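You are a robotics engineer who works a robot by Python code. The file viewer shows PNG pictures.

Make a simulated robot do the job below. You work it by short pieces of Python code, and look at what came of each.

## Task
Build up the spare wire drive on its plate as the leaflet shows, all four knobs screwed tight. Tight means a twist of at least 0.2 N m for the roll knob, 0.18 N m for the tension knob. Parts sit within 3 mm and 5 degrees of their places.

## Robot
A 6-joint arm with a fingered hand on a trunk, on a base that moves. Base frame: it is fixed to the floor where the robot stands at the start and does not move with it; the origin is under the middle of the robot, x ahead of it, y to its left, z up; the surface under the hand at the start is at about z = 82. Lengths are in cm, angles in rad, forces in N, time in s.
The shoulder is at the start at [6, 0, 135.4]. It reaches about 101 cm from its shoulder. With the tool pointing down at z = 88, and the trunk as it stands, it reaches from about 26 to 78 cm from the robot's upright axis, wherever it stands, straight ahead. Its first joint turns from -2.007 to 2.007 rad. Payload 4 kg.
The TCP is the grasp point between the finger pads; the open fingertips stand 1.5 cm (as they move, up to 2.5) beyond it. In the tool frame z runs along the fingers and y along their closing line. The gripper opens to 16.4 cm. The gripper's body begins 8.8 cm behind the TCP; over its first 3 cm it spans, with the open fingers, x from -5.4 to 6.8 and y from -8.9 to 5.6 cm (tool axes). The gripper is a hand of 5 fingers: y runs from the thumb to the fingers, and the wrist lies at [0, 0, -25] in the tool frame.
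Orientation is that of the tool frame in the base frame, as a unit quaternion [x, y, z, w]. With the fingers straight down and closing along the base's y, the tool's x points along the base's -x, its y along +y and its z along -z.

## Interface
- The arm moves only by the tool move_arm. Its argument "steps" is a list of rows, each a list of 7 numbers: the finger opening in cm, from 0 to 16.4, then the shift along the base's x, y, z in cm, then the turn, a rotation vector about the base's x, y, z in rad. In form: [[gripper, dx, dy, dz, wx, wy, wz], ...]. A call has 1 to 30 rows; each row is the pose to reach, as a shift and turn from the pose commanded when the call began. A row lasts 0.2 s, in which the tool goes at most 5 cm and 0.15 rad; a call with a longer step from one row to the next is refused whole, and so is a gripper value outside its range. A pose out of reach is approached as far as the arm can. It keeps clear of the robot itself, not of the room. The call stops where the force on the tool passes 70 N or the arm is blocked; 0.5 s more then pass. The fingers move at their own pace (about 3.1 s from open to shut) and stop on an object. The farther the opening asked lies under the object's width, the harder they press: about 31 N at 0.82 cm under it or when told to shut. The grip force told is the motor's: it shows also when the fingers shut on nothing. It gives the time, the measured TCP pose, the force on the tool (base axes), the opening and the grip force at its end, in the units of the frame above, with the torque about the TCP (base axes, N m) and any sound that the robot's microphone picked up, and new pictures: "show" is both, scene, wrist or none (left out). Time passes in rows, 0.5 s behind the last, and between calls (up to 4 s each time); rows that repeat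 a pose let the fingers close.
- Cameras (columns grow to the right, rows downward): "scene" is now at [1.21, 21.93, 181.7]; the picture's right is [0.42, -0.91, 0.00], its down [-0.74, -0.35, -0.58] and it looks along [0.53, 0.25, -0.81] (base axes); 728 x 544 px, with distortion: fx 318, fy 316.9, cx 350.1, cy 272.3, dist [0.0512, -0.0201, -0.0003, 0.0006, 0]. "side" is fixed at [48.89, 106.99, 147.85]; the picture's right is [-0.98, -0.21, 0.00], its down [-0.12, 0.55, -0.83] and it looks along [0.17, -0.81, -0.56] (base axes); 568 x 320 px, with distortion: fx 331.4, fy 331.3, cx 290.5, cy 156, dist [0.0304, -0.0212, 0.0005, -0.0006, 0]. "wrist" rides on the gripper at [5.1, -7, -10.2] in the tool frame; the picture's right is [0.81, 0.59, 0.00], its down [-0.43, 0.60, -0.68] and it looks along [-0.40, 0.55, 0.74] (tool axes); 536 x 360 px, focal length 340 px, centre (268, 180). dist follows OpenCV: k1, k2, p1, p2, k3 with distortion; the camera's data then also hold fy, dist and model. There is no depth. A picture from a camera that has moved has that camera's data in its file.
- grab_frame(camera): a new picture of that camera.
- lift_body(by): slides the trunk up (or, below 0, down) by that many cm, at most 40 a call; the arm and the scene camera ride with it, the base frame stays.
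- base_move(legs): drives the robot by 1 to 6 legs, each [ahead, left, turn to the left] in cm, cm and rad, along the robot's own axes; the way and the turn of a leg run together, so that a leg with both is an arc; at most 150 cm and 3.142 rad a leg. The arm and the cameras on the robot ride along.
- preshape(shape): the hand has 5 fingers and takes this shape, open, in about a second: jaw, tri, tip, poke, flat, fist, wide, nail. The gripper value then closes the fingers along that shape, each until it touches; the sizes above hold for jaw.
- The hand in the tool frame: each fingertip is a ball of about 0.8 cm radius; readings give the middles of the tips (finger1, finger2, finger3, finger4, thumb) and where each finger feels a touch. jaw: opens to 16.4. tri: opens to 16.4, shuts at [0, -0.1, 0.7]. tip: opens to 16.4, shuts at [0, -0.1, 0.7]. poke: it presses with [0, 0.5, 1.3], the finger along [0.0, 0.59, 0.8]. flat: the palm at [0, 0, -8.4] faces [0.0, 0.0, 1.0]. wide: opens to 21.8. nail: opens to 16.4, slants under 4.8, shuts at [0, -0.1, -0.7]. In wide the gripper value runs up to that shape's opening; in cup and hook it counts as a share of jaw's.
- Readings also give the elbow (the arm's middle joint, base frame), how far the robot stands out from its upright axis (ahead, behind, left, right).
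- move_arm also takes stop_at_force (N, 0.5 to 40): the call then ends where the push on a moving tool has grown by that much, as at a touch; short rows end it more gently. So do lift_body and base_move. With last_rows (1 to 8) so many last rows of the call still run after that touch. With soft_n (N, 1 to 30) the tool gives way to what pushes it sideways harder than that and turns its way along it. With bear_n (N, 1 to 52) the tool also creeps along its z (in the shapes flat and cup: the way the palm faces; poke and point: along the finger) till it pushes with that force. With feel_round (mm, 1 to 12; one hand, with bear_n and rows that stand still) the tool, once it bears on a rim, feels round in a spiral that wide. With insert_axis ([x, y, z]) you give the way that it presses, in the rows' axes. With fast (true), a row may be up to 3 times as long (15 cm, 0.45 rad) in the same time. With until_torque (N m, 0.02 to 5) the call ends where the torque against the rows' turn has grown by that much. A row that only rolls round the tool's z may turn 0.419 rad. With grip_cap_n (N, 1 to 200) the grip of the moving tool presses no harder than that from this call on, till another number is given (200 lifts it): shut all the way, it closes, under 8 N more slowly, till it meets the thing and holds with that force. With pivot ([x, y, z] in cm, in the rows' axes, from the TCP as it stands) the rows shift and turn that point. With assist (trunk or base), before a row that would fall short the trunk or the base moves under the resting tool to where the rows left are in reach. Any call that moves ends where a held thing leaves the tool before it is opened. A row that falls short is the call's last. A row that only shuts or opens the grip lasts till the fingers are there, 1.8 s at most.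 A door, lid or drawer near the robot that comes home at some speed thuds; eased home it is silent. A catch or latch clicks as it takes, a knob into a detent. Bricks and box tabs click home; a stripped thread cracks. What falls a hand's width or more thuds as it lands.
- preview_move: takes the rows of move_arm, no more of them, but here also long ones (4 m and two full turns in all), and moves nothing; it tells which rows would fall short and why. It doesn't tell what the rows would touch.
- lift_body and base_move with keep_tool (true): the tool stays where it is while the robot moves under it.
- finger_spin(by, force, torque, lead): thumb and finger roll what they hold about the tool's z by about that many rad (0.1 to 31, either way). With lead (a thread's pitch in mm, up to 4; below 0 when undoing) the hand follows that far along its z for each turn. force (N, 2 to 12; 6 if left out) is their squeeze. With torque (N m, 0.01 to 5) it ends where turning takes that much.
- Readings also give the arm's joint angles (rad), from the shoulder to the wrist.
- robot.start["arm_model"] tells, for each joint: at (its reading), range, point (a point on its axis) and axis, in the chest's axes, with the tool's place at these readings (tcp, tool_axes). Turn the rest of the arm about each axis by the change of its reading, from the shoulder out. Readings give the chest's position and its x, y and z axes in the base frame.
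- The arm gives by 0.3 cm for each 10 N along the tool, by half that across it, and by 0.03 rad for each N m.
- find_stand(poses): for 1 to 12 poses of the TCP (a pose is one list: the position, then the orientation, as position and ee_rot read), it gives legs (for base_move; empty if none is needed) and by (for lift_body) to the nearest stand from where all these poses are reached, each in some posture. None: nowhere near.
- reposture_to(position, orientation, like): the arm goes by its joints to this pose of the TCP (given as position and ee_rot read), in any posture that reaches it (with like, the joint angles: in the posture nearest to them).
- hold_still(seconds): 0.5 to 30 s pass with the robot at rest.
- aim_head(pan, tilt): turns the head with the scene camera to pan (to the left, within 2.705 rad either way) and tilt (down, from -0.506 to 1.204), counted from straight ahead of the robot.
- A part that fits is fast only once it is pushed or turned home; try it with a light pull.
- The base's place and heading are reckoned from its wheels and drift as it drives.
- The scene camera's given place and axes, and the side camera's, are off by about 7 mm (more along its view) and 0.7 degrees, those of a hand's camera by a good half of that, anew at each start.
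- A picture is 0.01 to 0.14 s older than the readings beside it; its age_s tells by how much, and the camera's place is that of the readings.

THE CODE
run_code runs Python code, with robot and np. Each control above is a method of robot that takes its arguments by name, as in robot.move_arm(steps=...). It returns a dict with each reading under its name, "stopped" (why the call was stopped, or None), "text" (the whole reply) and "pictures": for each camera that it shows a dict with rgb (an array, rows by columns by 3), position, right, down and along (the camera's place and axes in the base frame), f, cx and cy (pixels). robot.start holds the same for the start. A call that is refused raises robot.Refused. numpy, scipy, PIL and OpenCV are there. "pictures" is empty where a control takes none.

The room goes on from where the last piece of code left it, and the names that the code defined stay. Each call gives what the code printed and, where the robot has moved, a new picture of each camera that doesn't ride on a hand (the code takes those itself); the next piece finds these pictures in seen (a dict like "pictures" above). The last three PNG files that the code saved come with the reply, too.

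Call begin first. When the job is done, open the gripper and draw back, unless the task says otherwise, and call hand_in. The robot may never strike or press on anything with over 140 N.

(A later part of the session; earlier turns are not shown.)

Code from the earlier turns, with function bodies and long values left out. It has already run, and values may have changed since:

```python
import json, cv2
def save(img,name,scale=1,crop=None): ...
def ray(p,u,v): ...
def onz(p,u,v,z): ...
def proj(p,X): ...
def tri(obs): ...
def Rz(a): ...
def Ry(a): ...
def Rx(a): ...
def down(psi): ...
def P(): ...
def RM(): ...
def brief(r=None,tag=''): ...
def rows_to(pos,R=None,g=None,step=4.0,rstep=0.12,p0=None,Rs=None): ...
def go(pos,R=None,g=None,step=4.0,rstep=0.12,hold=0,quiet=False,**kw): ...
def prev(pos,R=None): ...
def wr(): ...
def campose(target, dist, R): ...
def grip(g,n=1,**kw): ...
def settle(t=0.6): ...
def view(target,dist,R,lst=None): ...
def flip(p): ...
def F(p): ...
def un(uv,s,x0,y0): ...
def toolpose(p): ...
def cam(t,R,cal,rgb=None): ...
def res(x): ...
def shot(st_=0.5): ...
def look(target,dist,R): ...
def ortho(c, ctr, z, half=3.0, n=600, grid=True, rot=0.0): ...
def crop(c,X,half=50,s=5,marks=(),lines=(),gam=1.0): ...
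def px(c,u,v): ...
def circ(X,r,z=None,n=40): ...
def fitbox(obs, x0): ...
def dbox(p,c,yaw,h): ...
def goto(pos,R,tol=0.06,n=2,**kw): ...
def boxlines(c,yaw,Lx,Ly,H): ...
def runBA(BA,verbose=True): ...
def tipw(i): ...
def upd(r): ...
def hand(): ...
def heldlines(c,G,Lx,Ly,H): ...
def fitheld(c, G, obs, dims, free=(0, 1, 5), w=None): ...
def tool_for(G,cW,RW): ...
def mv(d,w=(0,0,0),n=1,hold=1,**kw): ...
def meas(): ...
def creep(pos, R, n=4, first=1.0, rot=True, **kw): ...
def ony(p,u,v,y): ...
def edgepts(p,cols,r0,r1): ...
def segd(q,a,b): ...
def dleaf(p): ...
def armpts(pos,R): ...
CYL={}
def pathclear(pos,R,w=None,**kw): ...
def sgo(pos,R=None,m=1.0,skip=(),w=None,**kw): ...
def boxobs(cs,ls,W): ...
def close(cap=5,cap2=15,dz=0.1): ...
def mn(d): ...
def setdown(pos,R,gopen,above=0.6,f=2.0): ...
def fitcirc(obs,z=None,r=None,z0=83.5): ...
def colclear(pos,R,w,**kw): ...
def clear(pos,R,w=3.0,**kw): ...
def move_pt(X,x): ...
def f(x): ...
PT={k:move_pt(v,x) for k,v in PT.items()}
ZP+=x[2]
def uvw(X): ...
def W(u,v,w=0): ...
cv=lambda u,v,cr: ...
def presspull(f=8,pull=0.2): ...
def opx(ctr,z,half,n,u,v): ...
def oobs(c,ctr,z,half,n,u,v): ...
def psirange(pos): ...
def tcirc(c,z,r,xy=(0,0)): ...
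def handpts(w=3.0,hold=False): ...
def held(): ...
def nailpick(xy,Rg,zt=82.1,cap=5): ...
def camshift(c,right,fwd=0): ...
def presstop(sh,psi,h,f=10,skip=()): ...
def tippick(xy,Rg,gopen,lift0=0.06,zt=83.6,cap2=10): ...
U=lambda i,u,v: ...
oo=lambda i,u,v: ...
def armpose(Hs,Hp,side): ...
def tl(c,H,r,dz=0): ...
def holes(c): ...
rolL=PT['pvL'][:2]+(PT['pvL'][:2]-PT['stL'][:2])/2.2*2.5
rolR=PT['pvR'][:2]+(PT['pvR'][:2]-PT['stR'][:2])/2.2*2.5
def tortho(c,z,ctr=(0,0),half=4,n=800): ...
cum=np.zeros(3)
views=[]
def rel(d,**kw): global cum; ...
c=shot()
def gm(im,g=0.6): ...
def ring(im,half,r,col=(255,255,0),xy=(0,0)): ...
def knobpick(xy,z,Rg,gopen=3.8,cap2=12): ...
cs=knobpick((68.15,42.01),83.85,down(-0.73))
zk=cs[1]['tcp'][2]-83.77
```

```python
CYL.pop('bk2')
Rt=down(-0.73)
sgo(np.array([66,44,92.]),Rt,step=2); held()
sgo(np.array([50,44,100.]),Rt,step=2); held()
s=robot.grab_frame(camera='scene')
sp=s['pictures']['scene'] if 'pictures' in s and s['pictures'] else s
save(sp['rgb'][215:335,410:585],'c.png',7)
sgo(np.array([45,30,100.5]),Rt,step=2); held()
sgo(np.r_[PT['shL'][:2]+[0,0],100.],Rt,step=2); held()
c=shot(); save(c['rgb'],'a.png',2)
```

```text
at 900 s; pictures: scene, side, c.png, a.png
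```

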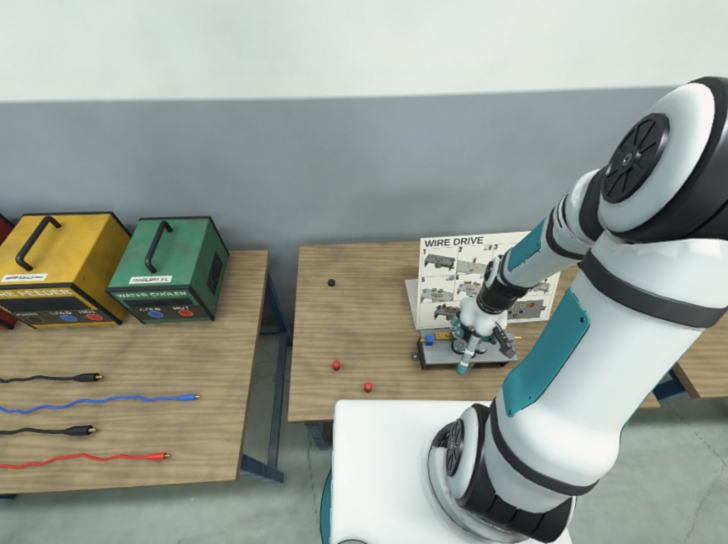

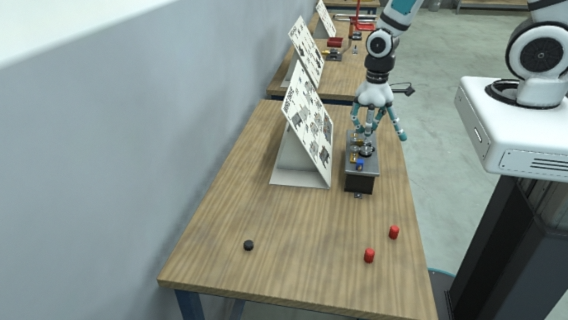

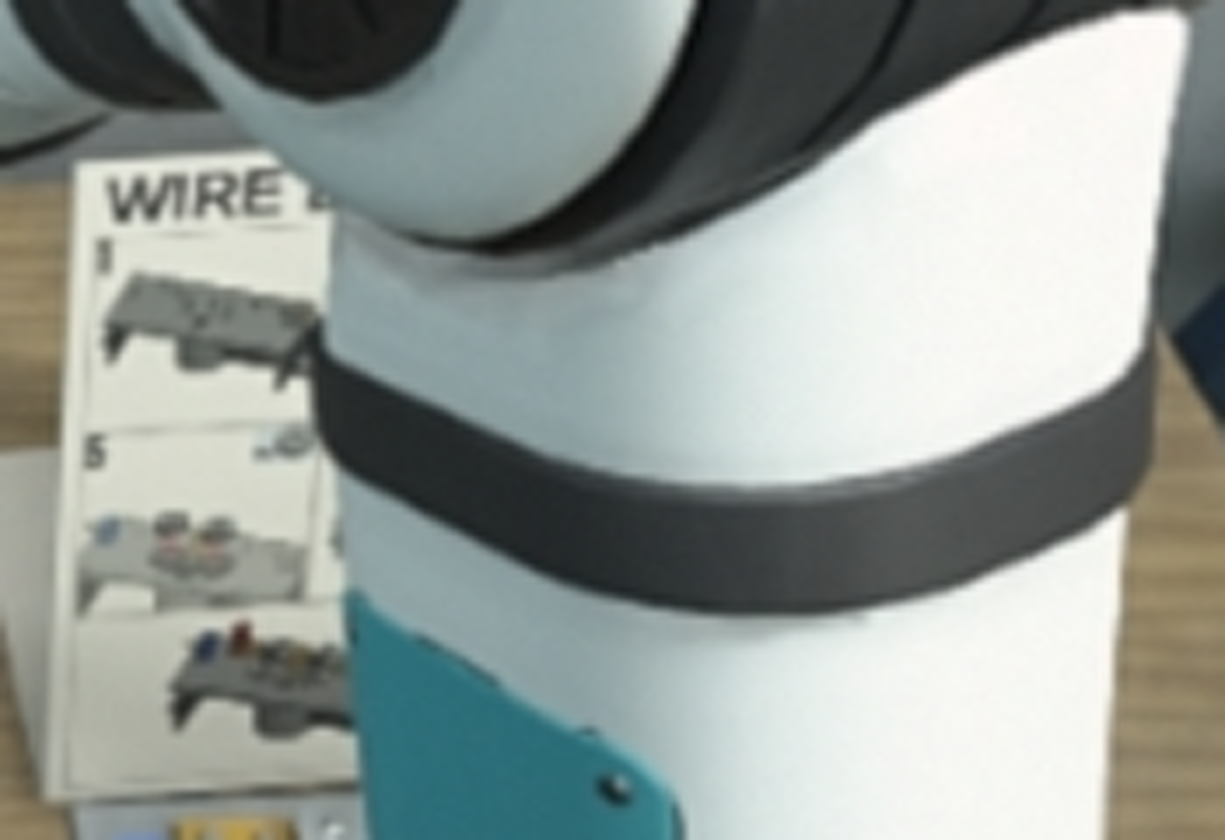

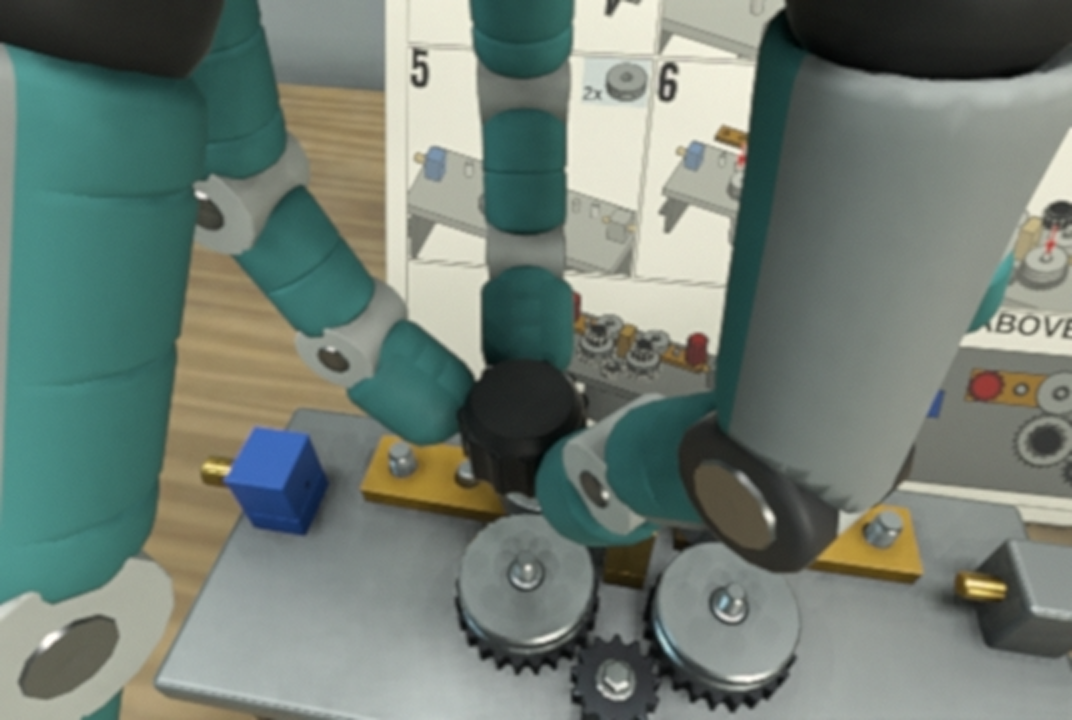

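View /workdir/runs/start0

```text
275M	/workdir/runs/start0
640K	/workdir/runs/start0/a.png
260K	/workdir/runs/start0/b.png
524K	/workdir/runs/start0/c.png
888K	/workdir/runs/start0/l0.png
888K	/workdir/runs/start0/l1.png
856K	/workdir/runs/start0/l2.png
4.0K	/workdir/runs/start0/now.json
143M	/workdir/runs/start0/pics
4.0K	/workdir/runs/start0/pics/000_scene.json
500K	/workdir/runs/start0/pics/000_scene.png
4.0K	/workdir/runs/start0/pics/000_side.json
232K	/workdir/runs/start0/pics/000_side.png
4.0K	/workdir/runs/start0/pics/000_wrist.json
264K	/workdir/runs/start0/pics/000_wrist.png
4.0K	/workdir/runs/start0/pics/001_scene.json
500K	/workdir/runs/start0/pics/001_scene.png
4.0K	/workdir/runs/start0/pics/001_side.json
232K	/workdir/runs/start0/pics/001_side.png
4.0K	/workdir/runs/start0/pics/002_wrist.json
264K	/workdir/runs/start0/pics/002_wrist.png
4.0K	/workdir/runs/start0/pics/005_wrist.json
264K	/workdir/runs/start0/pics/005_wrist.png
4.0K	/workdir/runs/start0/pics/006_scene.json
500K	/workdir/runs/start0/pics/006_scene.png
4.0K	/workdir/runs/start0/pics/006_side.json
232K	/workdir/runs/start0/pics/006_side.png
4.0K	/workdir/runs/start0/pics/009_wrist.json
236K	/workdir/runs/start0/pics/009_wrist.png
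4.0K	/workdir/runs/start0/pics/011_wrist.json
240K	/workdir/runs/start0/pics/011_wrist.png
4.0K	/workdir/runs/start0/pics/013_wrist.json
236K	/workdir/runs/start0/pics/013_wrist.png
4.0K	/workdir/runs/start0/pics/014_scene.json
496K	/workdir/runs/start0/pics/014_scene.png
4.0K	/workdir/runs/start0/pics/014_side.json
232K	/workdir/runs/start0/pics/014_side.png
4.0K	/workdir/runs/start0/pics/017_wrist.json
240K	/workdir/runs/start0/pics/017_wrist.png
4.0K	/workdir/runs/start0/pics/020_wrist.json
240K	/workdir/runs/start0/pics/020_wrist.png
4.0K	/workdir/runs/start0/pics/023_wrist.json
232K	/workdir/runs/start0/pics/023_wrist.png
4.0K	/workdir/runs/start0/pics/024_scene.json
496K	/workdir/runs/start0/pics/024_scene.png
4.0K	/workdir/runs/start0/pics/024_side.json
232K	/workdir/runs/start0/pics/024_side.png
4.0K	/workdir/runs/start0/pics/030_wrist.json
232K	/workdir/runs/start0/pics/030_wrist.png
4.0K	/workdir/runs/start0/pics/033_wrist.json
232K	/workdir/runs/start0/pics/033_wrist.png
4.0K	/workdir/runs/start0/pics/036_wrist.json
236K	/workdir/runs/start0/pics/036_wrist.png
4.0K	/workdir/runs/start0/pics/041_wrist.json
240K	/workdir/runs/start0/pics/041_wrist.png
4.0K	/workdir/runs/start0/pics/044_wrist.json
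232K	/workdir/runs/start0/pics/044_wrist.png
4.0K	/workdir/runs/start0/pics/047_wrist.json
236K	/workdir/runs/start0/pics/047_wrist.png
4.0K	/workdir/runs/start0/pics/052_wrist.json
236K	/workdir/runs/start0/pics/052_wrist.png
4.0K	/workdir/runs/start0/pics/055_wrist.json
232K	/workdir/runs/start0/pics/055_wrist.png
4.0K	/workdir/runs/start0/pics/058_wrist.json
236K	/workdir/runs/start0/pics/058_wrist.png
4.0K	/workdir/runs/start0/pics/059_scene.json
500K	/workdir/runs/start0/pics/059_scene.png
4.0K	/workdir/runs/start0/pics/059_side.json
236K	/workdir/runs/start0/pics/059_side.png
4.0K	/workdir/runs/start0/pics/064_wrist.json
244K	/workdir/runs/start0/pics/064_wrist.png
4.0K	/workdir/runs/start0/pics/067_wrist.json
240K	/workdir/runs/start0/pics/067_wrist.png
4.0K	/workdir/runs/start0/pics/070_wrist.json
232K	/workdir/runs/start0/pics/070_wrist.png
4.0K	/workdir/runs/start0/pics/073_wrist.json
248K	/workdir/runs/start0/pics/073_wrist.png
4.0K	/workdir/runs/start0/pics/076_wrist.json
232K	/workdir/runs/start0/pics/076_wrist.png
4.0K	/workdir/runs/start0/pics/079_wrist.json
228K	/workdir/runs/start0/pics/079_wrist.png
4.0K	/workdir/runs/start0/pics/080_scene.json
496K	/workdir/runs/start0/pics/080_scene.png
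4.0K	/workdir/runs/start0/pics/080_side.json
232K	/workdir/runs/start0/pics/080_side.png
4.0K	/workdir/runs/start0/pics/085_wrist.json
220K	/workdir/runs/start0/pics/085_wrist.png
4.0K	/workdir/runs/start0/pics/088_wrist.json
220K	/workdir/runs/start0/pics/088_wrist.png
4.0K	/workdir/runs/start0/pics/092_wrist.json
232K	/workdir/runs/start0/pics/092_wrist.png
4.0K	/workdir/runs/start0/pics/093_scene.json
492K	/workdir/runs/start0/pics/093_scene.png
4.0K	/workdir/runs/start0/pics/093_side.json
236K	/workdir/runs/start0/pics/093_side.png
4.0K	/workdir/runs/start0/pics/1002_wrist.json
224K	/workdir/runs/start0/pics/1002_wrist.png
4.0K	/workdir/runs/start0/pics/1003_scene.json
464K	/workdir/runs/start0/pics/1003_scene.png
4.0K	/workdir/runs/start0/pics/1003_side.json
236K	/workdir/runs/start0/pics/1003_side.png
4.0K	/workdir/runs/start0/pics/1006_wrist.json
220K	/workdir/runs/start0/pics/1006_wrist.png
4.0K	/workdir/runs/start0/pics/1007_scene.json
464K	/workdir/runs/start0/pics/1007_scene.png
4.0K	/workdir/runs/start0/pics/1007_side.json
236K	/workdir/runs/start0/pics/1007_side.png
4.0K	/workdir/runs/start0/pics/1015_wrist.json
232K	/workdir/runs/start0/pics/1015_wrist.png
4.0K	/workdir/runs/start0/pics/1016_scene.json
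460K	/workdir/runs/start0/pics/1016_scene.png
4.0K	/workdir/runs/start0/pics/1016_side.json
232K	/workdir/runs/start0/pics/1016_side.png
4.0K	/workdir/runs/start0/pics/1017_wrist.json
240K	/workdir/runs/start0/pics/1017_wrist.png
4.0K	/workdir/runs/start0/pics/1019_wrist.json
240K	/workdir/runs/start0/pics/1019_wrist.png
4.0K	/workdir/runs/start0/pics/101_wrist.json
220K	/workdir/runs/start0/pics/101_wrist.png
4.0K	/workdir/runs/start0/pics/1021_wrist.json
232K	/workdir/runs/start0/pics/1021_wrist.png
4.0K	/workdir/runs/start0/pics/1023_wrist.json
236K	/workdir/runs/start0/pics/1023_wrist.png
4.0K	/workdir/runs/start0/pics/1026_wrist.json
236K	/workdir/runs/start0/pics/1026_wrist.png
4.0K	/workdir/runs/start0/pics/1029_wrist.json
240K	/workdir/runs/start0/pics/1029_wrist.png
4.0K	/workdir/runs/start0/pics/102_scene.json
492K	/workdir/runs/start0/pics/102_scene.png
4.0K	/workdir/runs/start0/pics/102_side.json
236K	/workdir/runs/start0/pics/102_side.png
4.0K	/workdir/runs/start0/pics/1030_scene.json
464K	/workdir/runs/start0/pics/1030_scene.png
4.0K	/workdir/runs/start0/pics/1030_side.json
232K	/workdir/runs/start0/pics/1030_side.png
4.0K	/workdir/runs/start0/pics/1034_wrist.json
240K	/workdir/runs/start0/pics/1034_wrist.png
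4.0K	/workdir/runs/start0/pics/1037_wrist.json
236K	/workdir/runs/start0/pics/1037_wrist.png
4.0K	/workdir/runs/start0/pics/1038_scene.json
460K	/workdir/runs/start0/pics/1038_scene.png
4.0K	/workdir/runs/start0/pics/1038_side.json
232K	/workdir/runs/start0/pics/1038_side.png
4.0K	/workdir/runs/start0/pics/1041_wrist.json
236K	/workdir/runs/start0/pics/1041_wrist.png
4.0K	/workdir/runs/start0/pics/1042_scene.json
464K	/workdir/runs/start0/pics/1042_scene.png
4.0K	/workdir/runs/start0/pics/1042_side.json
232K	/workdir/runs/start0/pics/1042_side.png
4.0K	/workdir/runs/start0/pics/1048_wrist.json
244K	/workdir/runs/start0/pics/1048_wrist.png
4.0K	/workdir/runs/start0/pics/1049_scene.json
464K	/workdir/runs/start0/pics/1049_scene.png
4.0K	/workdir/runs/start0/pics/1049_side.json
232K	/workdir/runs/start0/pics/1049_side.png
4.0K	/workdir/runs/start0/pics/1056_wrist.json
220K	/workdir/runs/start0/pics/1056_wrist.png
4.0K	/workdir/runs/start0/pics/1057_scene.json
460K	/workdir/runs/start0/pics/1057_scene.png
4.0K	/workdir/runs/start0/pics/1057_side.json
232K	/workdir/runs/start0/pics/1057_side.png
4.0K	/workdir/runs/start0/pics/1060_wrist.json
220K	/workdir/runs/start0/pics/1060_wrist.png
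4.0K	/workdir/runs/start0/pics/1061_scene.json
460K	/workdir/runs/start0/pics/1061_scene.png
4.0K	/workdir/runs/start0/pics/1061_side.json
232K	/workdir/runs/start0/pics/1061_side.png
4.0K	/workdir/runs/start0/pics/1064_wrist.json
220K	/workdir/runs/start0/pics/1064_wrist.png
4.0K	/workdir/runs/start0/pics/1066_wrist.json
220K	/workdir/runs/start0/pics/1066_wrist.png
4.0K	/workdir/runs/start0/pics/1068_wrist.json
216K	/workdir/runs/start0/pics/1068_wrist.png
4.0K	/workdir/runs/start0/pics/1070_wrist.json
224K	/workdir/runs/start0/pics/1070_wrist.png
4.0K	/workdir/runs/start0/pics/1072_wrist.json
216K	/workdir/runs/start0/pics/1072_wrist.png
4.0K	/workdir/runs/start0/pics/1074_wrist.json
220K	/workdir/runs/start0/pics/1074_wrist.png
< truncated lines 180-875 >
4.0K	/workdir/runs/start0/pics/833_wrist.json
228K	/workdir/runs/start0/pics/833_wrist.png
4.0K	/workdir/runs/start0/pics/835_wrist.json
220K	/workdir/runs/start0/pics/835_wrist.png
4.0K	/workdir/runs/start0/pics/837_wrist.json
224K	/workdir/runs/start0/pics/837_wrist.png
4.0K	/workdir/runs/start0/pics/839_wrist.json
224K	/workdir/runs/start0/pics/839_wrist.png
4.0K	/workdir/runs/start0/pics/843_wrist.json
224K	/workdir/runs/start0/pics/843_wrist.png
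4.0K	/workdir/runs/start0/pics/847_wrist.json
220K	/workdir/runs/start0/pics/847_wrist.png
4.0K	/workdir/runs/start0/pics/850_wrist.json
216K	/workdir/runs/start0/pics/850_wrist.png
4.0K	/workdir/runs/start0/pics/856_wrist.json
240K	/workdir/runs/start0/pics/856_wrist.png
4.0K	/workdir/runs/start0/pics/857_wrist.json
240K	/workdir/runs/start0/pics/857_wrist.png
4.0K	/workdir/runs/start0/pics/859_wrist.json
244K	/workdir/runs/start0/pics/859_wrist.png
4.0K	/workdir/runs/start0/pics/861_wrist.json
240K	/workdir/runs/start0/pics/861_wrist.png
4.0K	/workdir/runs/start0/pics/863_wrist.json
232K	/workdir/runs/start0/pics/863_wrist.png
4.0K	/workdir/runs/start0/pics/865_wrist.json
236K	/workdir/runs/start0/pics/865_wrist.png
4.0K	/workdir/runs/start0/pics/867_wrist.json
240K	/workdir/runs/start0/pics/867_wrist.png
4.0K	/workdir/runs/start0/pics/868_wrist.json
240K	/workdir/runs/start0/pics/868_wrist.png
4.0K	/workdir/runs/start0/pics/870_wrist.json
236K	/workdir/runs/start0/pics/870_wrist.png
4.0K	/workdir/runs/start0/pics/872_wrist.json
228K	/workdir/runs/start0/pics/872_wrist.png
4.0K	/workdir/runs/start0/pics/874_wrist.json
232K	/workdir/runs/start0/pics/874_wrist.png
4.0K	/workdir/runs/start0/pics/876_wrist.json
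236K	/workdir/runs/start0/pics/876_wrist.png
4.0K	/workdir/runs/start0/pics/877_scene.json
460K	/workdir/runs/start0/pics/877_scene.png
4.0K	/workdir/runs/start0/pics/877_side.json
236K	/workdir/runs/start0/pics/877_side.png
4.0K	/workdir/runs/start0/pics/882_wrist.json
232K	/workdir/runs/start0/pics/882_wrist.png
4.0K	/workdir/runs/start0/pics/883_scene.json
460K	/workdir/runs/start0/pics/883_scene.png
4.0K	/workdir/runs/start0/pics/883_side.json
236K	/workdir/runs/start0/pics/883_side.png
4.0K	/workdir/runs/start0/pics/887_wrist.json
236K	/workdir/runs/start0/pics/887_wrist.png
4.0K	/workdir/runs/start0/pics/893_wrist.json
244K	/workdir/runs/start0/pics/893_wrist.png
4.0K	/workdir/runs/start0/pics/894_scene.json
464K	/workdir/runs/start0/pics/894_scene.png
4.0K	/workdir/runs/start0/pics/894_side.json
232K	/workdir/runs/start0/pics/894_side.png
4.0K	/workdir/runs/start0/pics/900_wrist.json
228K	/workdir/runs/start0/pics/900_wrist.png
4.0K	/workdir/runs/start0/pics/903_wrist.json
220K	/workdir/runs/start0/pics/903_wrist.png
4.0K	/workdir/runs/start0/pics/904_scene.json
464K	/workdir/runs/start0/pics/904_scene.png
4.0K	/workdir/runs/start0/pics/904_side.json
236K	/workdir/runs/start0/pics/904_side.png
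4.0K	/workdir/runs/start0/pics/909_wrist.json
232K	/workdir/runs/start0/pics/909_wrist.png
4.0K	/workdir/runs/start0/pics/911_wrist.json
232K	/workdir/runs/start0/pics/911_wrist.png
4.0K	/workdir/runs/start0/pics/913_wrist.json
224K	/workdir/runs/start0/pics/913_wrist.png
4.0K	/workdir/runs/start0/pics/915_wrist.json
228K	/workdir/runs/start0/pics/915_wrist.png
4.0K	/workdir/runs/start0/pics/917_wrist.json
232K	/workdir/runs/start0/pics/917_wrist.png
4.0K	/workdir/runs/start0/pics/920_wrist.json
228K	/workdir/runs/start0/pics/920_wrist.png
4.0K	/workdir/runs/start0/pics/924_wrist.json
224K	/workdir/runs/start0/pics/924_wrist.png
4.0K	/workdir/runs/start0/pics/927_wrist.json
224K	/workdir/runs/start0/pics/927_wrist.png
4.0K	/workdir/runs/start0/pics/928_scene.json
464K	/workdir/runs/start0/pics/928_scene.png
4.0K	/workdir/runs/start0/pics/928_side.json
236K	/workdir/runs/start0/pics/928_side.png
4.0K	/workdir/runs/start0/pics/934_wrist.json
244K	/workdir/runs/start0/pics/934_wrist.png
4.0K	/workdir/runs/start0/pics/935_scene.json
464K	/workdir/runs/start0/pics/935_scene.png
4.0K	/workdir/runs/start0/pics/935_side.json
232K	/workdir/runs/start0/pics/935_side.png
4.0K	/workdir/runs/start0/pics/936_wrist.json
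248K	/workdir/runs/start0/pics/936_wrist.png
4.0K	/workdir/runs/start0/pics/938_wrist.json
244K	/workdir/runs/start0/pics/938_wrist.png
4.0K	/workdir/runs/start0/pics/940_wrist.json
244K	/workdir/runs/start0/pics/940_wrist.png
4.0K	/workdir/runs/start0/pics/942_wrist.json
248K	/workdir/runs/start0/pics/942_wrist.png
4.0K	/workdir/runs/start0/pics/943_wrist.json
244K	/workdir/runs/start0/pics/943_wrist.png
4.0K	/workdir/runs/start0/pics/945_wrist.json
248K	/workdir/runs/start0/pics/945_wrist.png
4.0K	/workdir/runs/start0/pics/947_wrist.json
244K	/workdir/runs/start0/pics/947_wrist.png
4.0K	/workdir/runs/start0/pics/949_wrist.json
240K	/workdir/runs/start0/pics/949_wrist.png
4.0K	/workdir/runs/start0/pics/951_wrist.json
240K	/workdir/runs/start0/pics/951_wrist.png
4.0K	/workdir/runs/start0/pics/952_scene.json
464K	/workdir/runs/start0/pics/952_scene.png
4.0K	/workdir/runs/start0/pics/952_side.json
232K	/workdir/runs/start0/pics/952_side.png
4.0K	/workdir/runs/start0/pics/955_wrist.json
240K	/workdir/runs/start0/pics/955_wrist.png
4.0K	/workdir/runs/start0/pics/956_scene.json
464K	/workdir/runs/start0/pics/956_scene.png
4.0K	/workdir/runs/start0/pics/956_side.json
232K	/workdir/runs/start0/pics/956_side.png
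4.0K	/workdir/runs/start0/pics/959_wrist.json
244K	/workdir/runs/start0/pics/959_wrist.png
4.0K	/workdir/runs/start0/pics/960_scene.json
464K	/workdir/runs/start0/pics/960_scene.png
4.0K	/workdir/runs/start0/pics/960_side.json
232K	/workdir/runs/start0/pics/960_side.png
4.0K	/workdir/runs/start0/pics/963_wrist.json
240K	/workdir/runs/start0/pics/963_wrist.png
4.0K	/workdir/runs/start0/pics/964_scene.json
464K	/workdir/runs/start0/pics/964_scene.png
4.0K	/workdir/runs/start0/pics/964_side.json
232K	/workdir/runs/start0/pics/964_side.png
4.0K	/workdir/runs/start0/pics/967_scene.json
464K	/workdir/runs/start0/pics/967_scene.png
4.0K	/workdir/runs/start0/pics/967_side.json
232K	/workdir/runs/start0/pics/967_side.png
4.0K	/workdir/runs/start0/pics/970_wrist.json
240K	/workdir/runs/start0/pics/970_wrist.png
4.0K	/workdir/runs/start0/pics/971_scene.json
464K	/workdir/runs/start0/pics/971_scene.png
4.0K	/workdir/runs/start0/pics/971_side.json
232K	/workdir/runs/start0/pics/971_side.png
4.0K	/workdir/runs/start0/pics/975_wrist.json
244K	/workdir/runs/start0/pics/975_wrist.png
4.0K	/workdir/runs/start0/pics/976_scene.json
464K	/workdir/runs/start0/pics/976_scene.png
4.0K	/workdir/runs/start0/pics/976_side.json
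236K	/workdir/runs/start0/pics/976_side.png
4.0K	/workdir/runs/start0/pics/983_wrist.json
224K	/workdir/runs/start0/pics/983_wrist.png
4.0K	/workdir/runs/start0/pics/984_scene.json
468K	/workdir/runs/start0/pics/984_scene.png
4.0K	/workdir/runs/start0/pics/984_side.json
236K	/workdir/runs/start0/pics/984_side.png
4.0K	/workdir/runs/start0/pics/986_wrist.json
228K	/workdir/runs/start0/pics/986_wrist.png
4.0K	/workdir/runs/start0/pics/988_wrist.json
228K	/workdir/runs/start0/pics/988_wrist.png
4.0K	/workdir/runs/start0/pics/990_wrist.json
224K	/workdir/runs/start0/pics/990_wrist.png
4.0K	/workdir/runs/start0/pics/992_wrist.json
220K	/workdir/runs/start0/pics/992_wrist.png
4.0K	/workdir/runs/start0/pics/994_wrist.json
224K	/workdir/runs/start0/pics/994_wrist.png
4.0K	/workdir/runs/start0/pics/996_wrist.json
224K	/workdir/runs/start0/pics/996_wrist.png
4.0K	/workdir/runs/start0/pics/998_wrist.json
232K	/workdir/runs/start0/pics/998_wrist.png
0	/workdir/runs/start0/printed.txt
944K	/workdir/runs/start0/v0.png
908K	/workdir/runs/start0/v1.png
856K	/workdir/runs/start0/v2.png
960K	/workdir/runs/start0/v3.png
888K	/workdir/runs/start0/v4.png
844K	/workdir/runs/start0/v5.png
644K	/workdir/runs/start0/w0.png
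644K	/workdir/runs/start0/w1.png
600K	/workdir/runs/start0/w2.png
692K	/workdir/runs/start0/w3.png
636K	/workdir/runs/start0/w4.png
```

```python
def shaftviews(k,Rt,zt,offs=((0,0,0),),half=1.0):
    global cum,views
    pos=np.r_[PT[k][:2],zt]
    creep(pos,Rt,n=3); cum=np.zeros(3); views=[]
    for d in offs:
        d=np.array(d,float)
        if np.linalg.norm(d-cum)>0:
            cl=clear(P()+d-cum,Rt,2.2,hold=True,lim=0.3); assert not cl,cl
            rel(d-cum)
        c=shot(); views.append((c,cum.copy()))
    print('ref err',np.array([c['tcp']-cu-pos for c,cu in views]))
    # draw each view in the commanded frame (reading noise taken out)
    ims=[ring(ring(gm(ortho(c,PT[k]+(c['tcp']-cu-pos)*[1,1,0],PT[k][2],half,500),0.8),half,0.3),half,0.4,(0,255,255)) for c,cu in views]
    return np.hstack(ims)
im=shaftviews('shL',Rt,98.2,offs=((0,0,0),(1.6,0,-1.5),(0.5,-1.8,-1.5)))
save(im,'a.png'); save(np.hstack([c['rgb'][140:330,170:370] for c,_ in views]),'b.png',2.5)
```

```text
creep end err [0.005 0.081 0.07 ] rot mrad [ 5.459 -1.202 -1.29 ] F [-0.1, 0.3, 0.3]
ref err [[-0.009  0.091  0.081]
 [-0.253  0.204  0.126]
 [-0.071  0.144 -0.052]]
at 907 s; pictures: scene, side, a.png, b.png
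```

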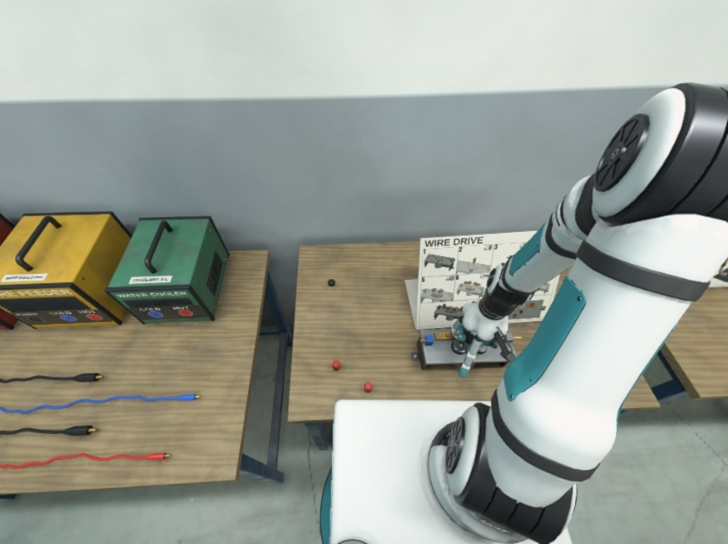

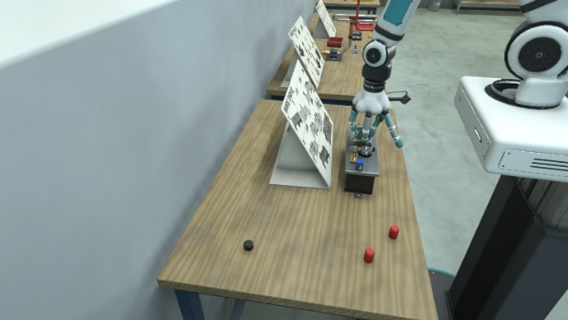

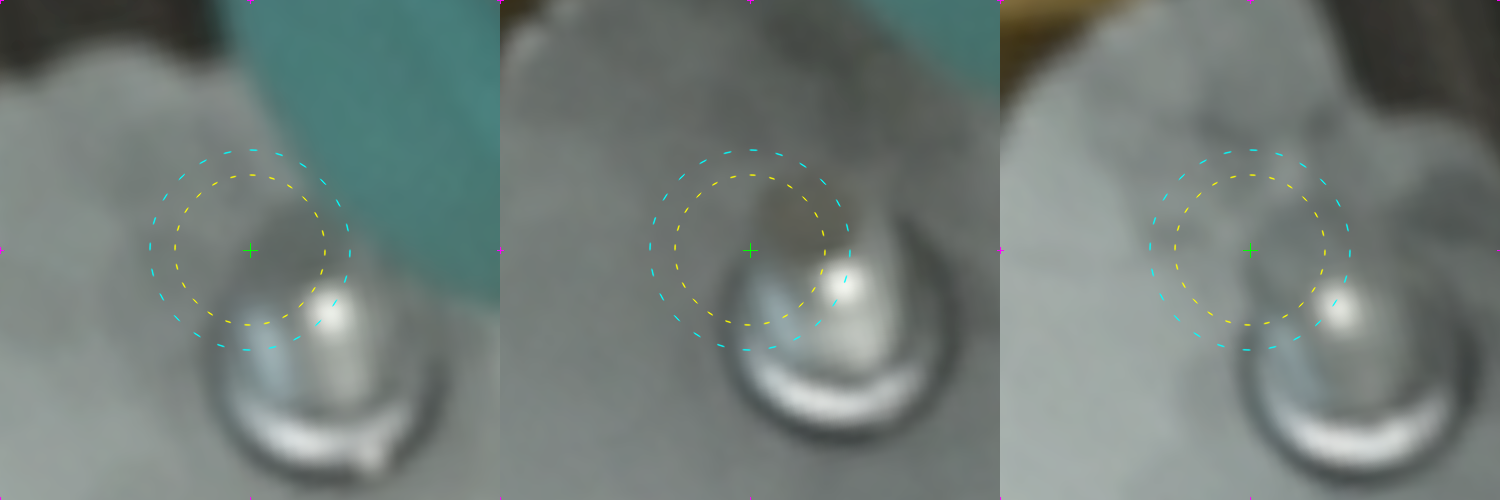

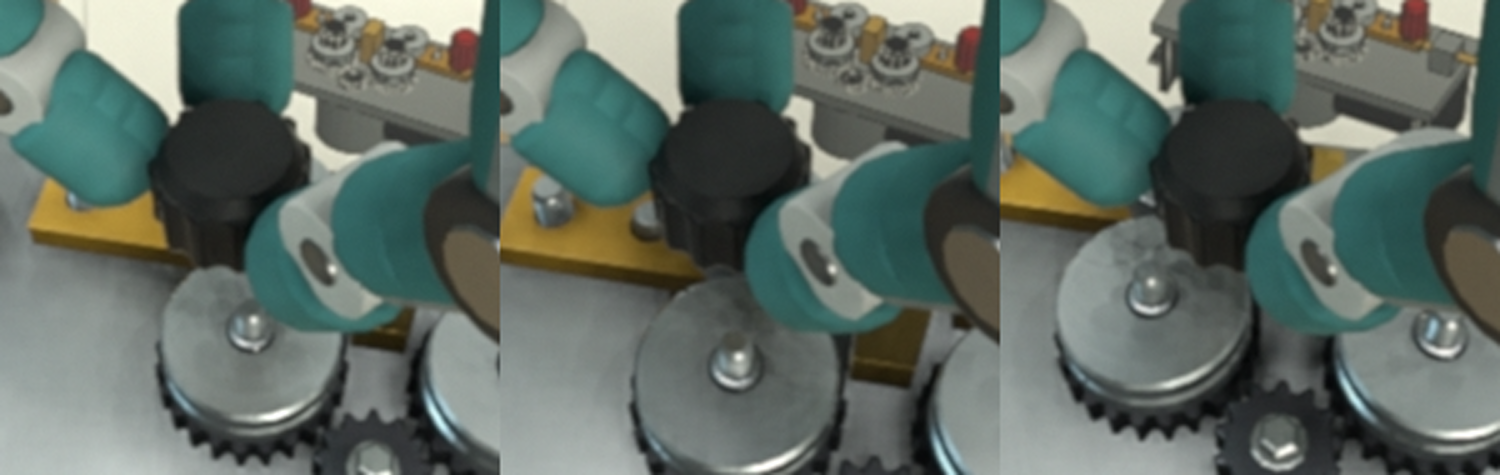

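```python
rel(np.array([0.02,-0.21,0])-cum)
c=shot()
def toolview(c,zw,half=1.0,rs=(0.3,),ctr=None,n=500):
    # world top view at height zw, centred under the tool axis
    X=c['tcp']+c['R'][:,2]*1.75
    im=gm(ortho(c,X if ctr is None else ctr,zw,half,n),0.8)
    for r in rs: im=ring(im,half,r)
    return im
save(np.hstack([toolview(c,93.3),toolview(c,92.49,1,(0.45,)),toolview(c,92.49,2.5,(1.75,))]),'a.png'); print(c['tcp'])
```

```text
[44.079 16.98  98.326]
at 909 s; pictures: scene, side, a.png
```

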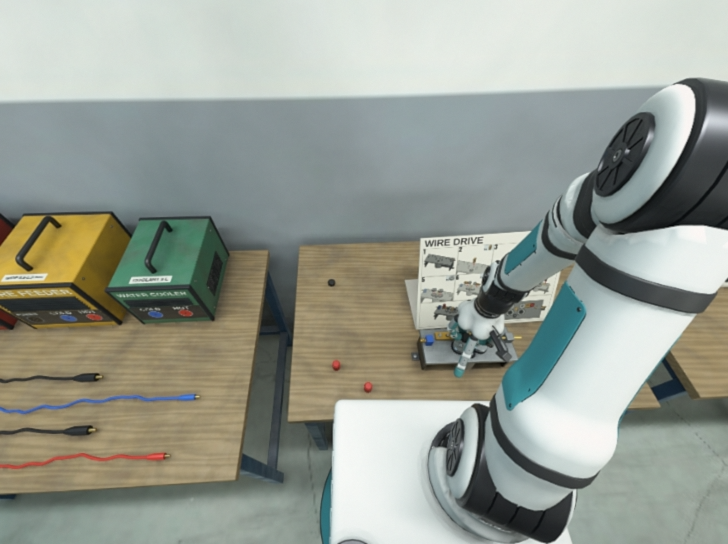

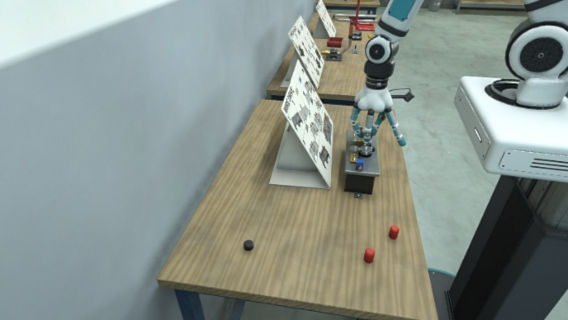

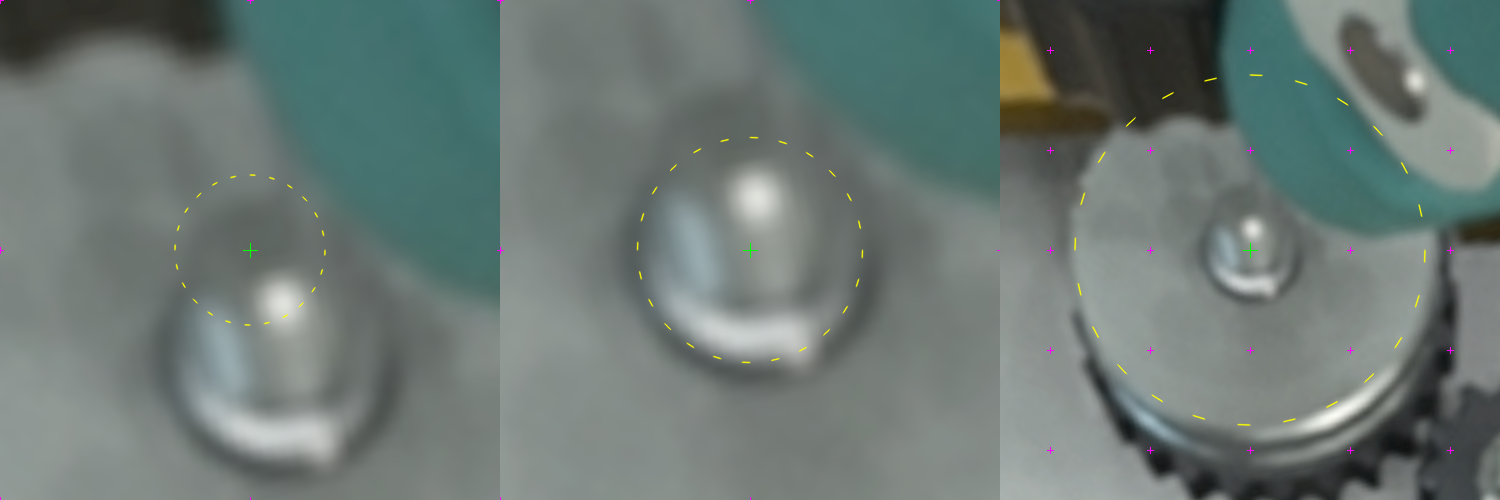

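```python
rel((0,0,-2.8),stop_at_force=3); print(P())
c0=shot()
r=mv((0,0,-1.2),n=15,hold=0,stop_at_force=2); brief(); hand()
c=shot()
print('knob bottom over roll',c['tcp'][2]-1.75-92.49)
save(np.hstack([toolview(k,92.49,2.5,(1.75,)) for k in (c0,c)]+[ring(gm(tortho(c,0.1,(0,0),2,500)),2,0.99)]),'a.png'); save(c['rgb'],'b.png',2)
```

```text
[44.14 17.1  95.42]
   >> stopped in row 8: the force on the tool changed by as much as was asked; the commanded pose now lies on the row's line, as far along as the tool got
 t 914.0 pos [44.14, 16.99, 94.95] ypr [-0.73   0.004  0.005] F [0.1, -0.4, -1.1] T [0.0, -0.02, 0.0] w 1.94 gf 11.4 stop stopped in row 8: the force on the tool changed by as much as was asked; the commanded pose now lies on the row's line, as far along as the tool got
   tips [[9.87, -3.17, 0.09], [1.13, 1.52, 0.71], [-1.18, 1.52, 0.68], [-9.25, -2.97, 0.42], [0.02, -1.8, 0.67]] touch [None, [0.8, 0.99, 0.64], [-0.78, 0.97, 0.69], None, [0.0, -1.31, 0.73]] w 1.94 gf 11.4 meanF None
knob bottom over roll 0.683978081676301
at 914 s; pictures: scene, side, a.png, b.png
```

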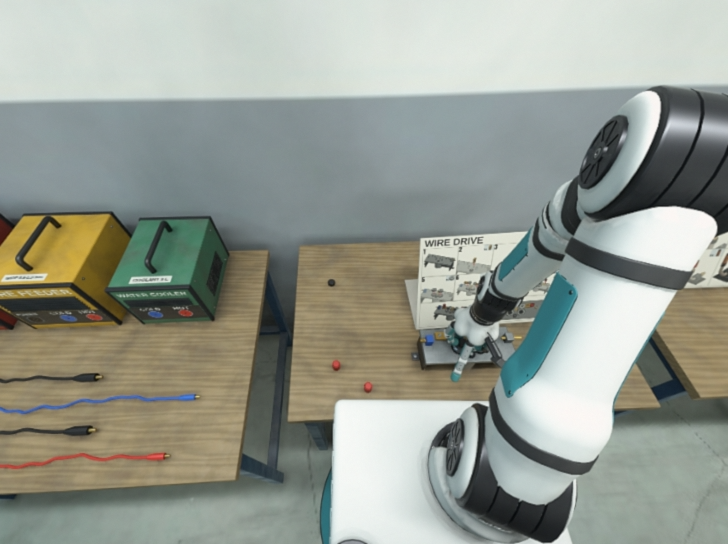

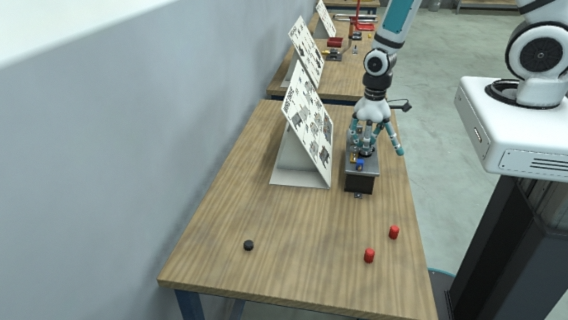

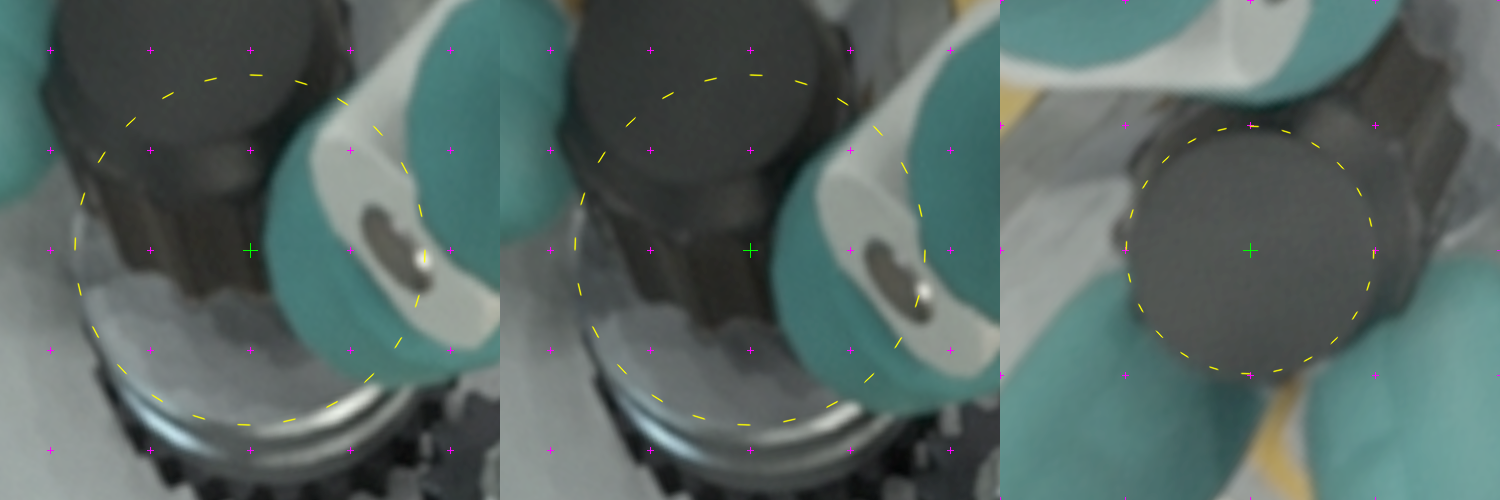

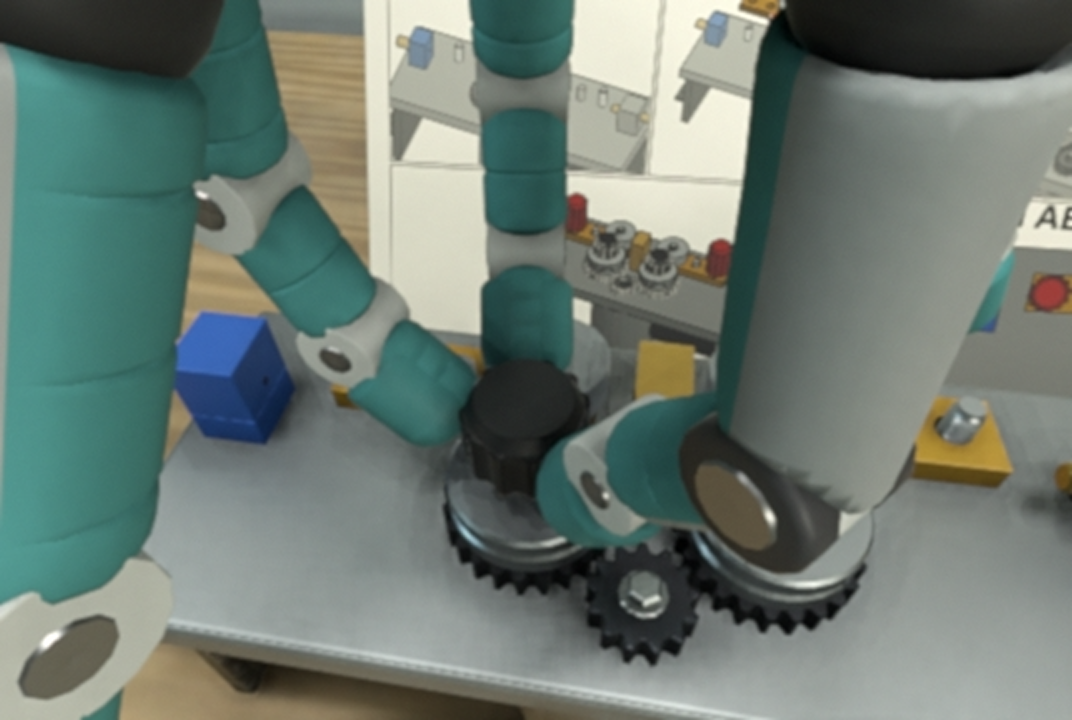

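```python
for psi in (-0.2,-0.73,-1.2,-1.6,-1.8): print(psi,clear(P(),down(psi),2.2,hold=True,lim=0.8,skip=('shL',)))
r=mv((0,0,0),n=1,hold=5,bear_n=3); brief(); print(r.get('mean force'))
r=mv((0,0,0),(0,0,-0.9),n=12,hold=0,bear_n=3,until_torque=0.1); brief(); hand()
c=shot()
print('knob bottom over roll',c['tcp'][2]-1.75-92.49)
save(np.hstack([toolview(c,92.49,2.5,(1.75,))]+[ring(gm(tortho(c,0.1,(0,0),2,500)),2,0.99)]),'a.png'); save(c['rgb'],'b.png',2)
```

```text
-0.2 {'guide': 0.8}
-0.73 {}
-1.2 {}
-1.6 {'guide': 0.2}
-1.8 {'guide': 0.0}
 t 916.2 pos [44.28, 17.02, 94.48] ypr [-0.728  0.002  0.006] F [1.4, -0.6, 1.9] T [0.0, -0.02, 0.01] w 1.99 gf 11.9 stop None
[1.35, -0.16, 0.92]
   >> stopped in row 12: the torque grew by the amount asked; the commanded pose is now the measured one
 t 919.6 pos [44.26, 17.02, 94.47] ypr [-1.627  0.003  0.003] F [-0.1, -1.2, -0.6] T [-0.04, -0.04, 0.1] w 1.99 gf 11.8 stop stopped in row 12: the torque grew by the amount asked; the commanded pose is now the measured one
   tips [[9.87, -3.17, 0.09], [1.13, 1.52, 0.71], [-1.02, 1.57, 0.52], [-9.25, -2.97, 0.42], [0.02, -1.8, 0.67]] touch [None, [0.82, 1.01, 0.73], [-1.14, 1.33, 0.64], None, [0.17, -1.21, 0.69]] w 1.99 gf 11.8 meanF None
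knob bottom over roll 0.3652297387529728
at 920 s; pictures: scene, side, a.png, b.png
```

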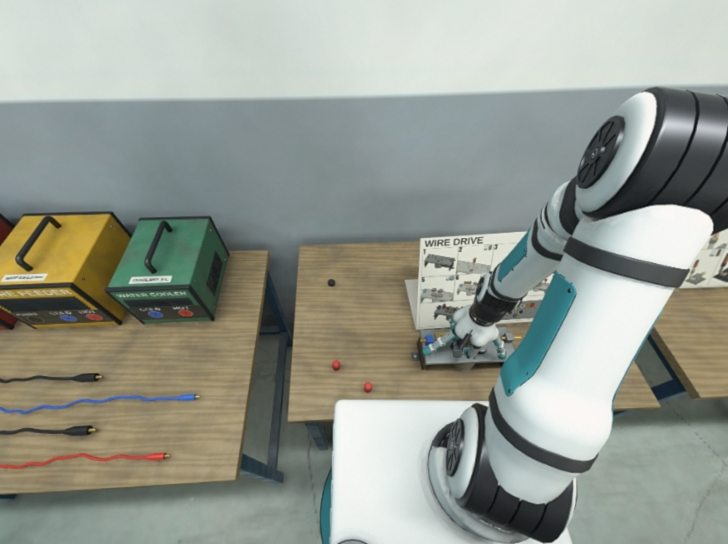

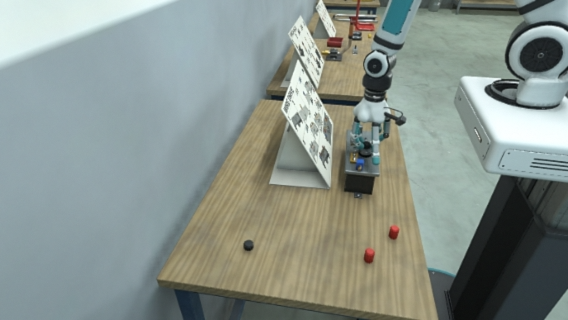

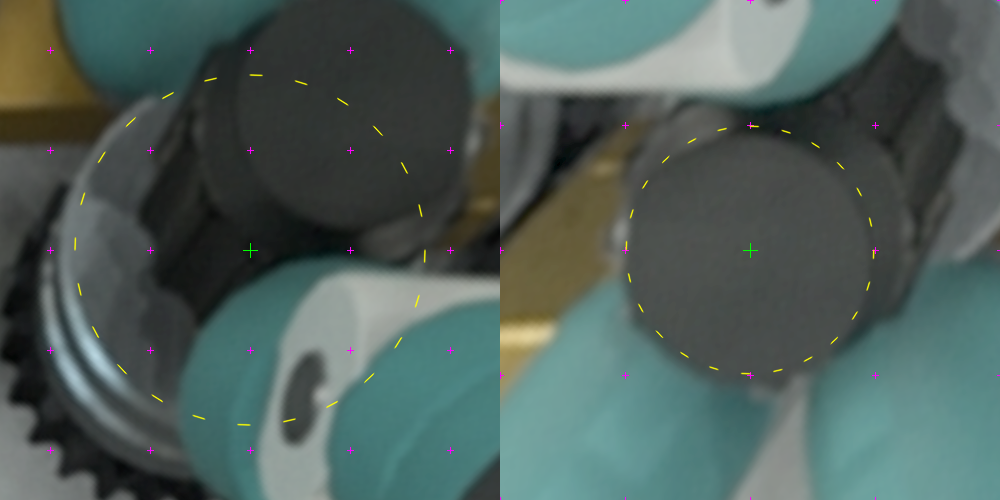

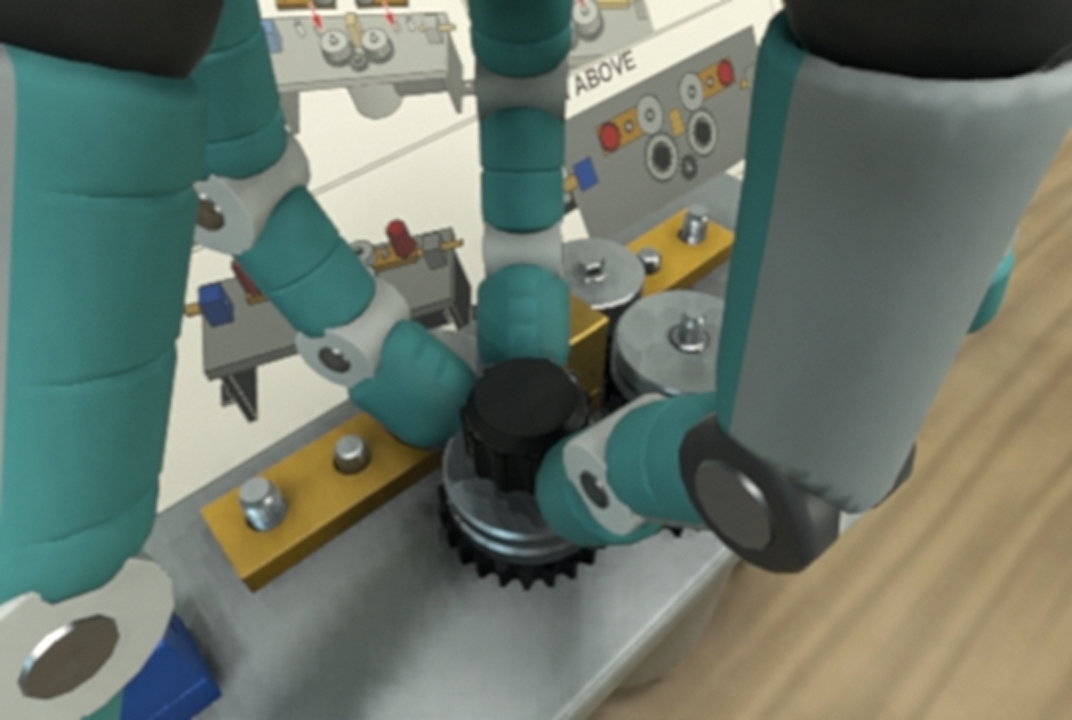

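```python
r=mv((0,0,0),(0,0,0.12),n=2,hold=2); brief(); hand()
z0=P()[2]
r=mv((0,0,0.3),n=6,hold=3,stop_at_force=4); brief(); hand()
```

```text
t 921.4 pos [44.26, 17.06, 94.45] ypr [-1.511  0.003  0.003] F [0.5, 2.0, 2.5] T [0.0, 0.0, 0.0] w 1.99 gf 12.3 stop None
   tips [[9.87, -3.17, 0.09], [0.93, 1.45, 0.69], [-1.17, 1.42, 0.54], [-9.25, -2.97, 0.42], [-0.04, -1.61, 0.73]] touch [None, [0.63, 1.1, 0.67], [-1.02, 0.99, 0.67], None, [0.02, -1.19, 0.69]] w 1.99 gf 12.3 meanF [0.17, 1.86, 1.85]
   >> stopped in row 5: the force on the tool changed by as much as was asked; the commanded pose now lies on the row's line, as far along as the tool got
 t 922.8 pos [44.27, 17.06, 94.5] ypr [-1.513  0.003  0.003] F [-0.2, -1.5, -1.6] T [0.0, -0.01, 0.01] w 1.92 gf 12.1 stop stopped in row 5: the force on the tool changed by as much as was asked; the commanded pose now lies on the row's line, as far along as the tool got
   tips [[9.87, -3.17, 0.09], [0.93, 1.45, 0.69], [-1.18, 1.53, 0.69], [-9.25, -2.97, 0.42], [-0.03, -1.83, 0.59]] touch [None, [0.71, 1.05, 0.74], [-0.91, 0.95, 0.68], None, [0.02, -1.32, 0.77]] w 1.92 gf 12.1 meanF None
at 923 s; pictures: scene, side
```

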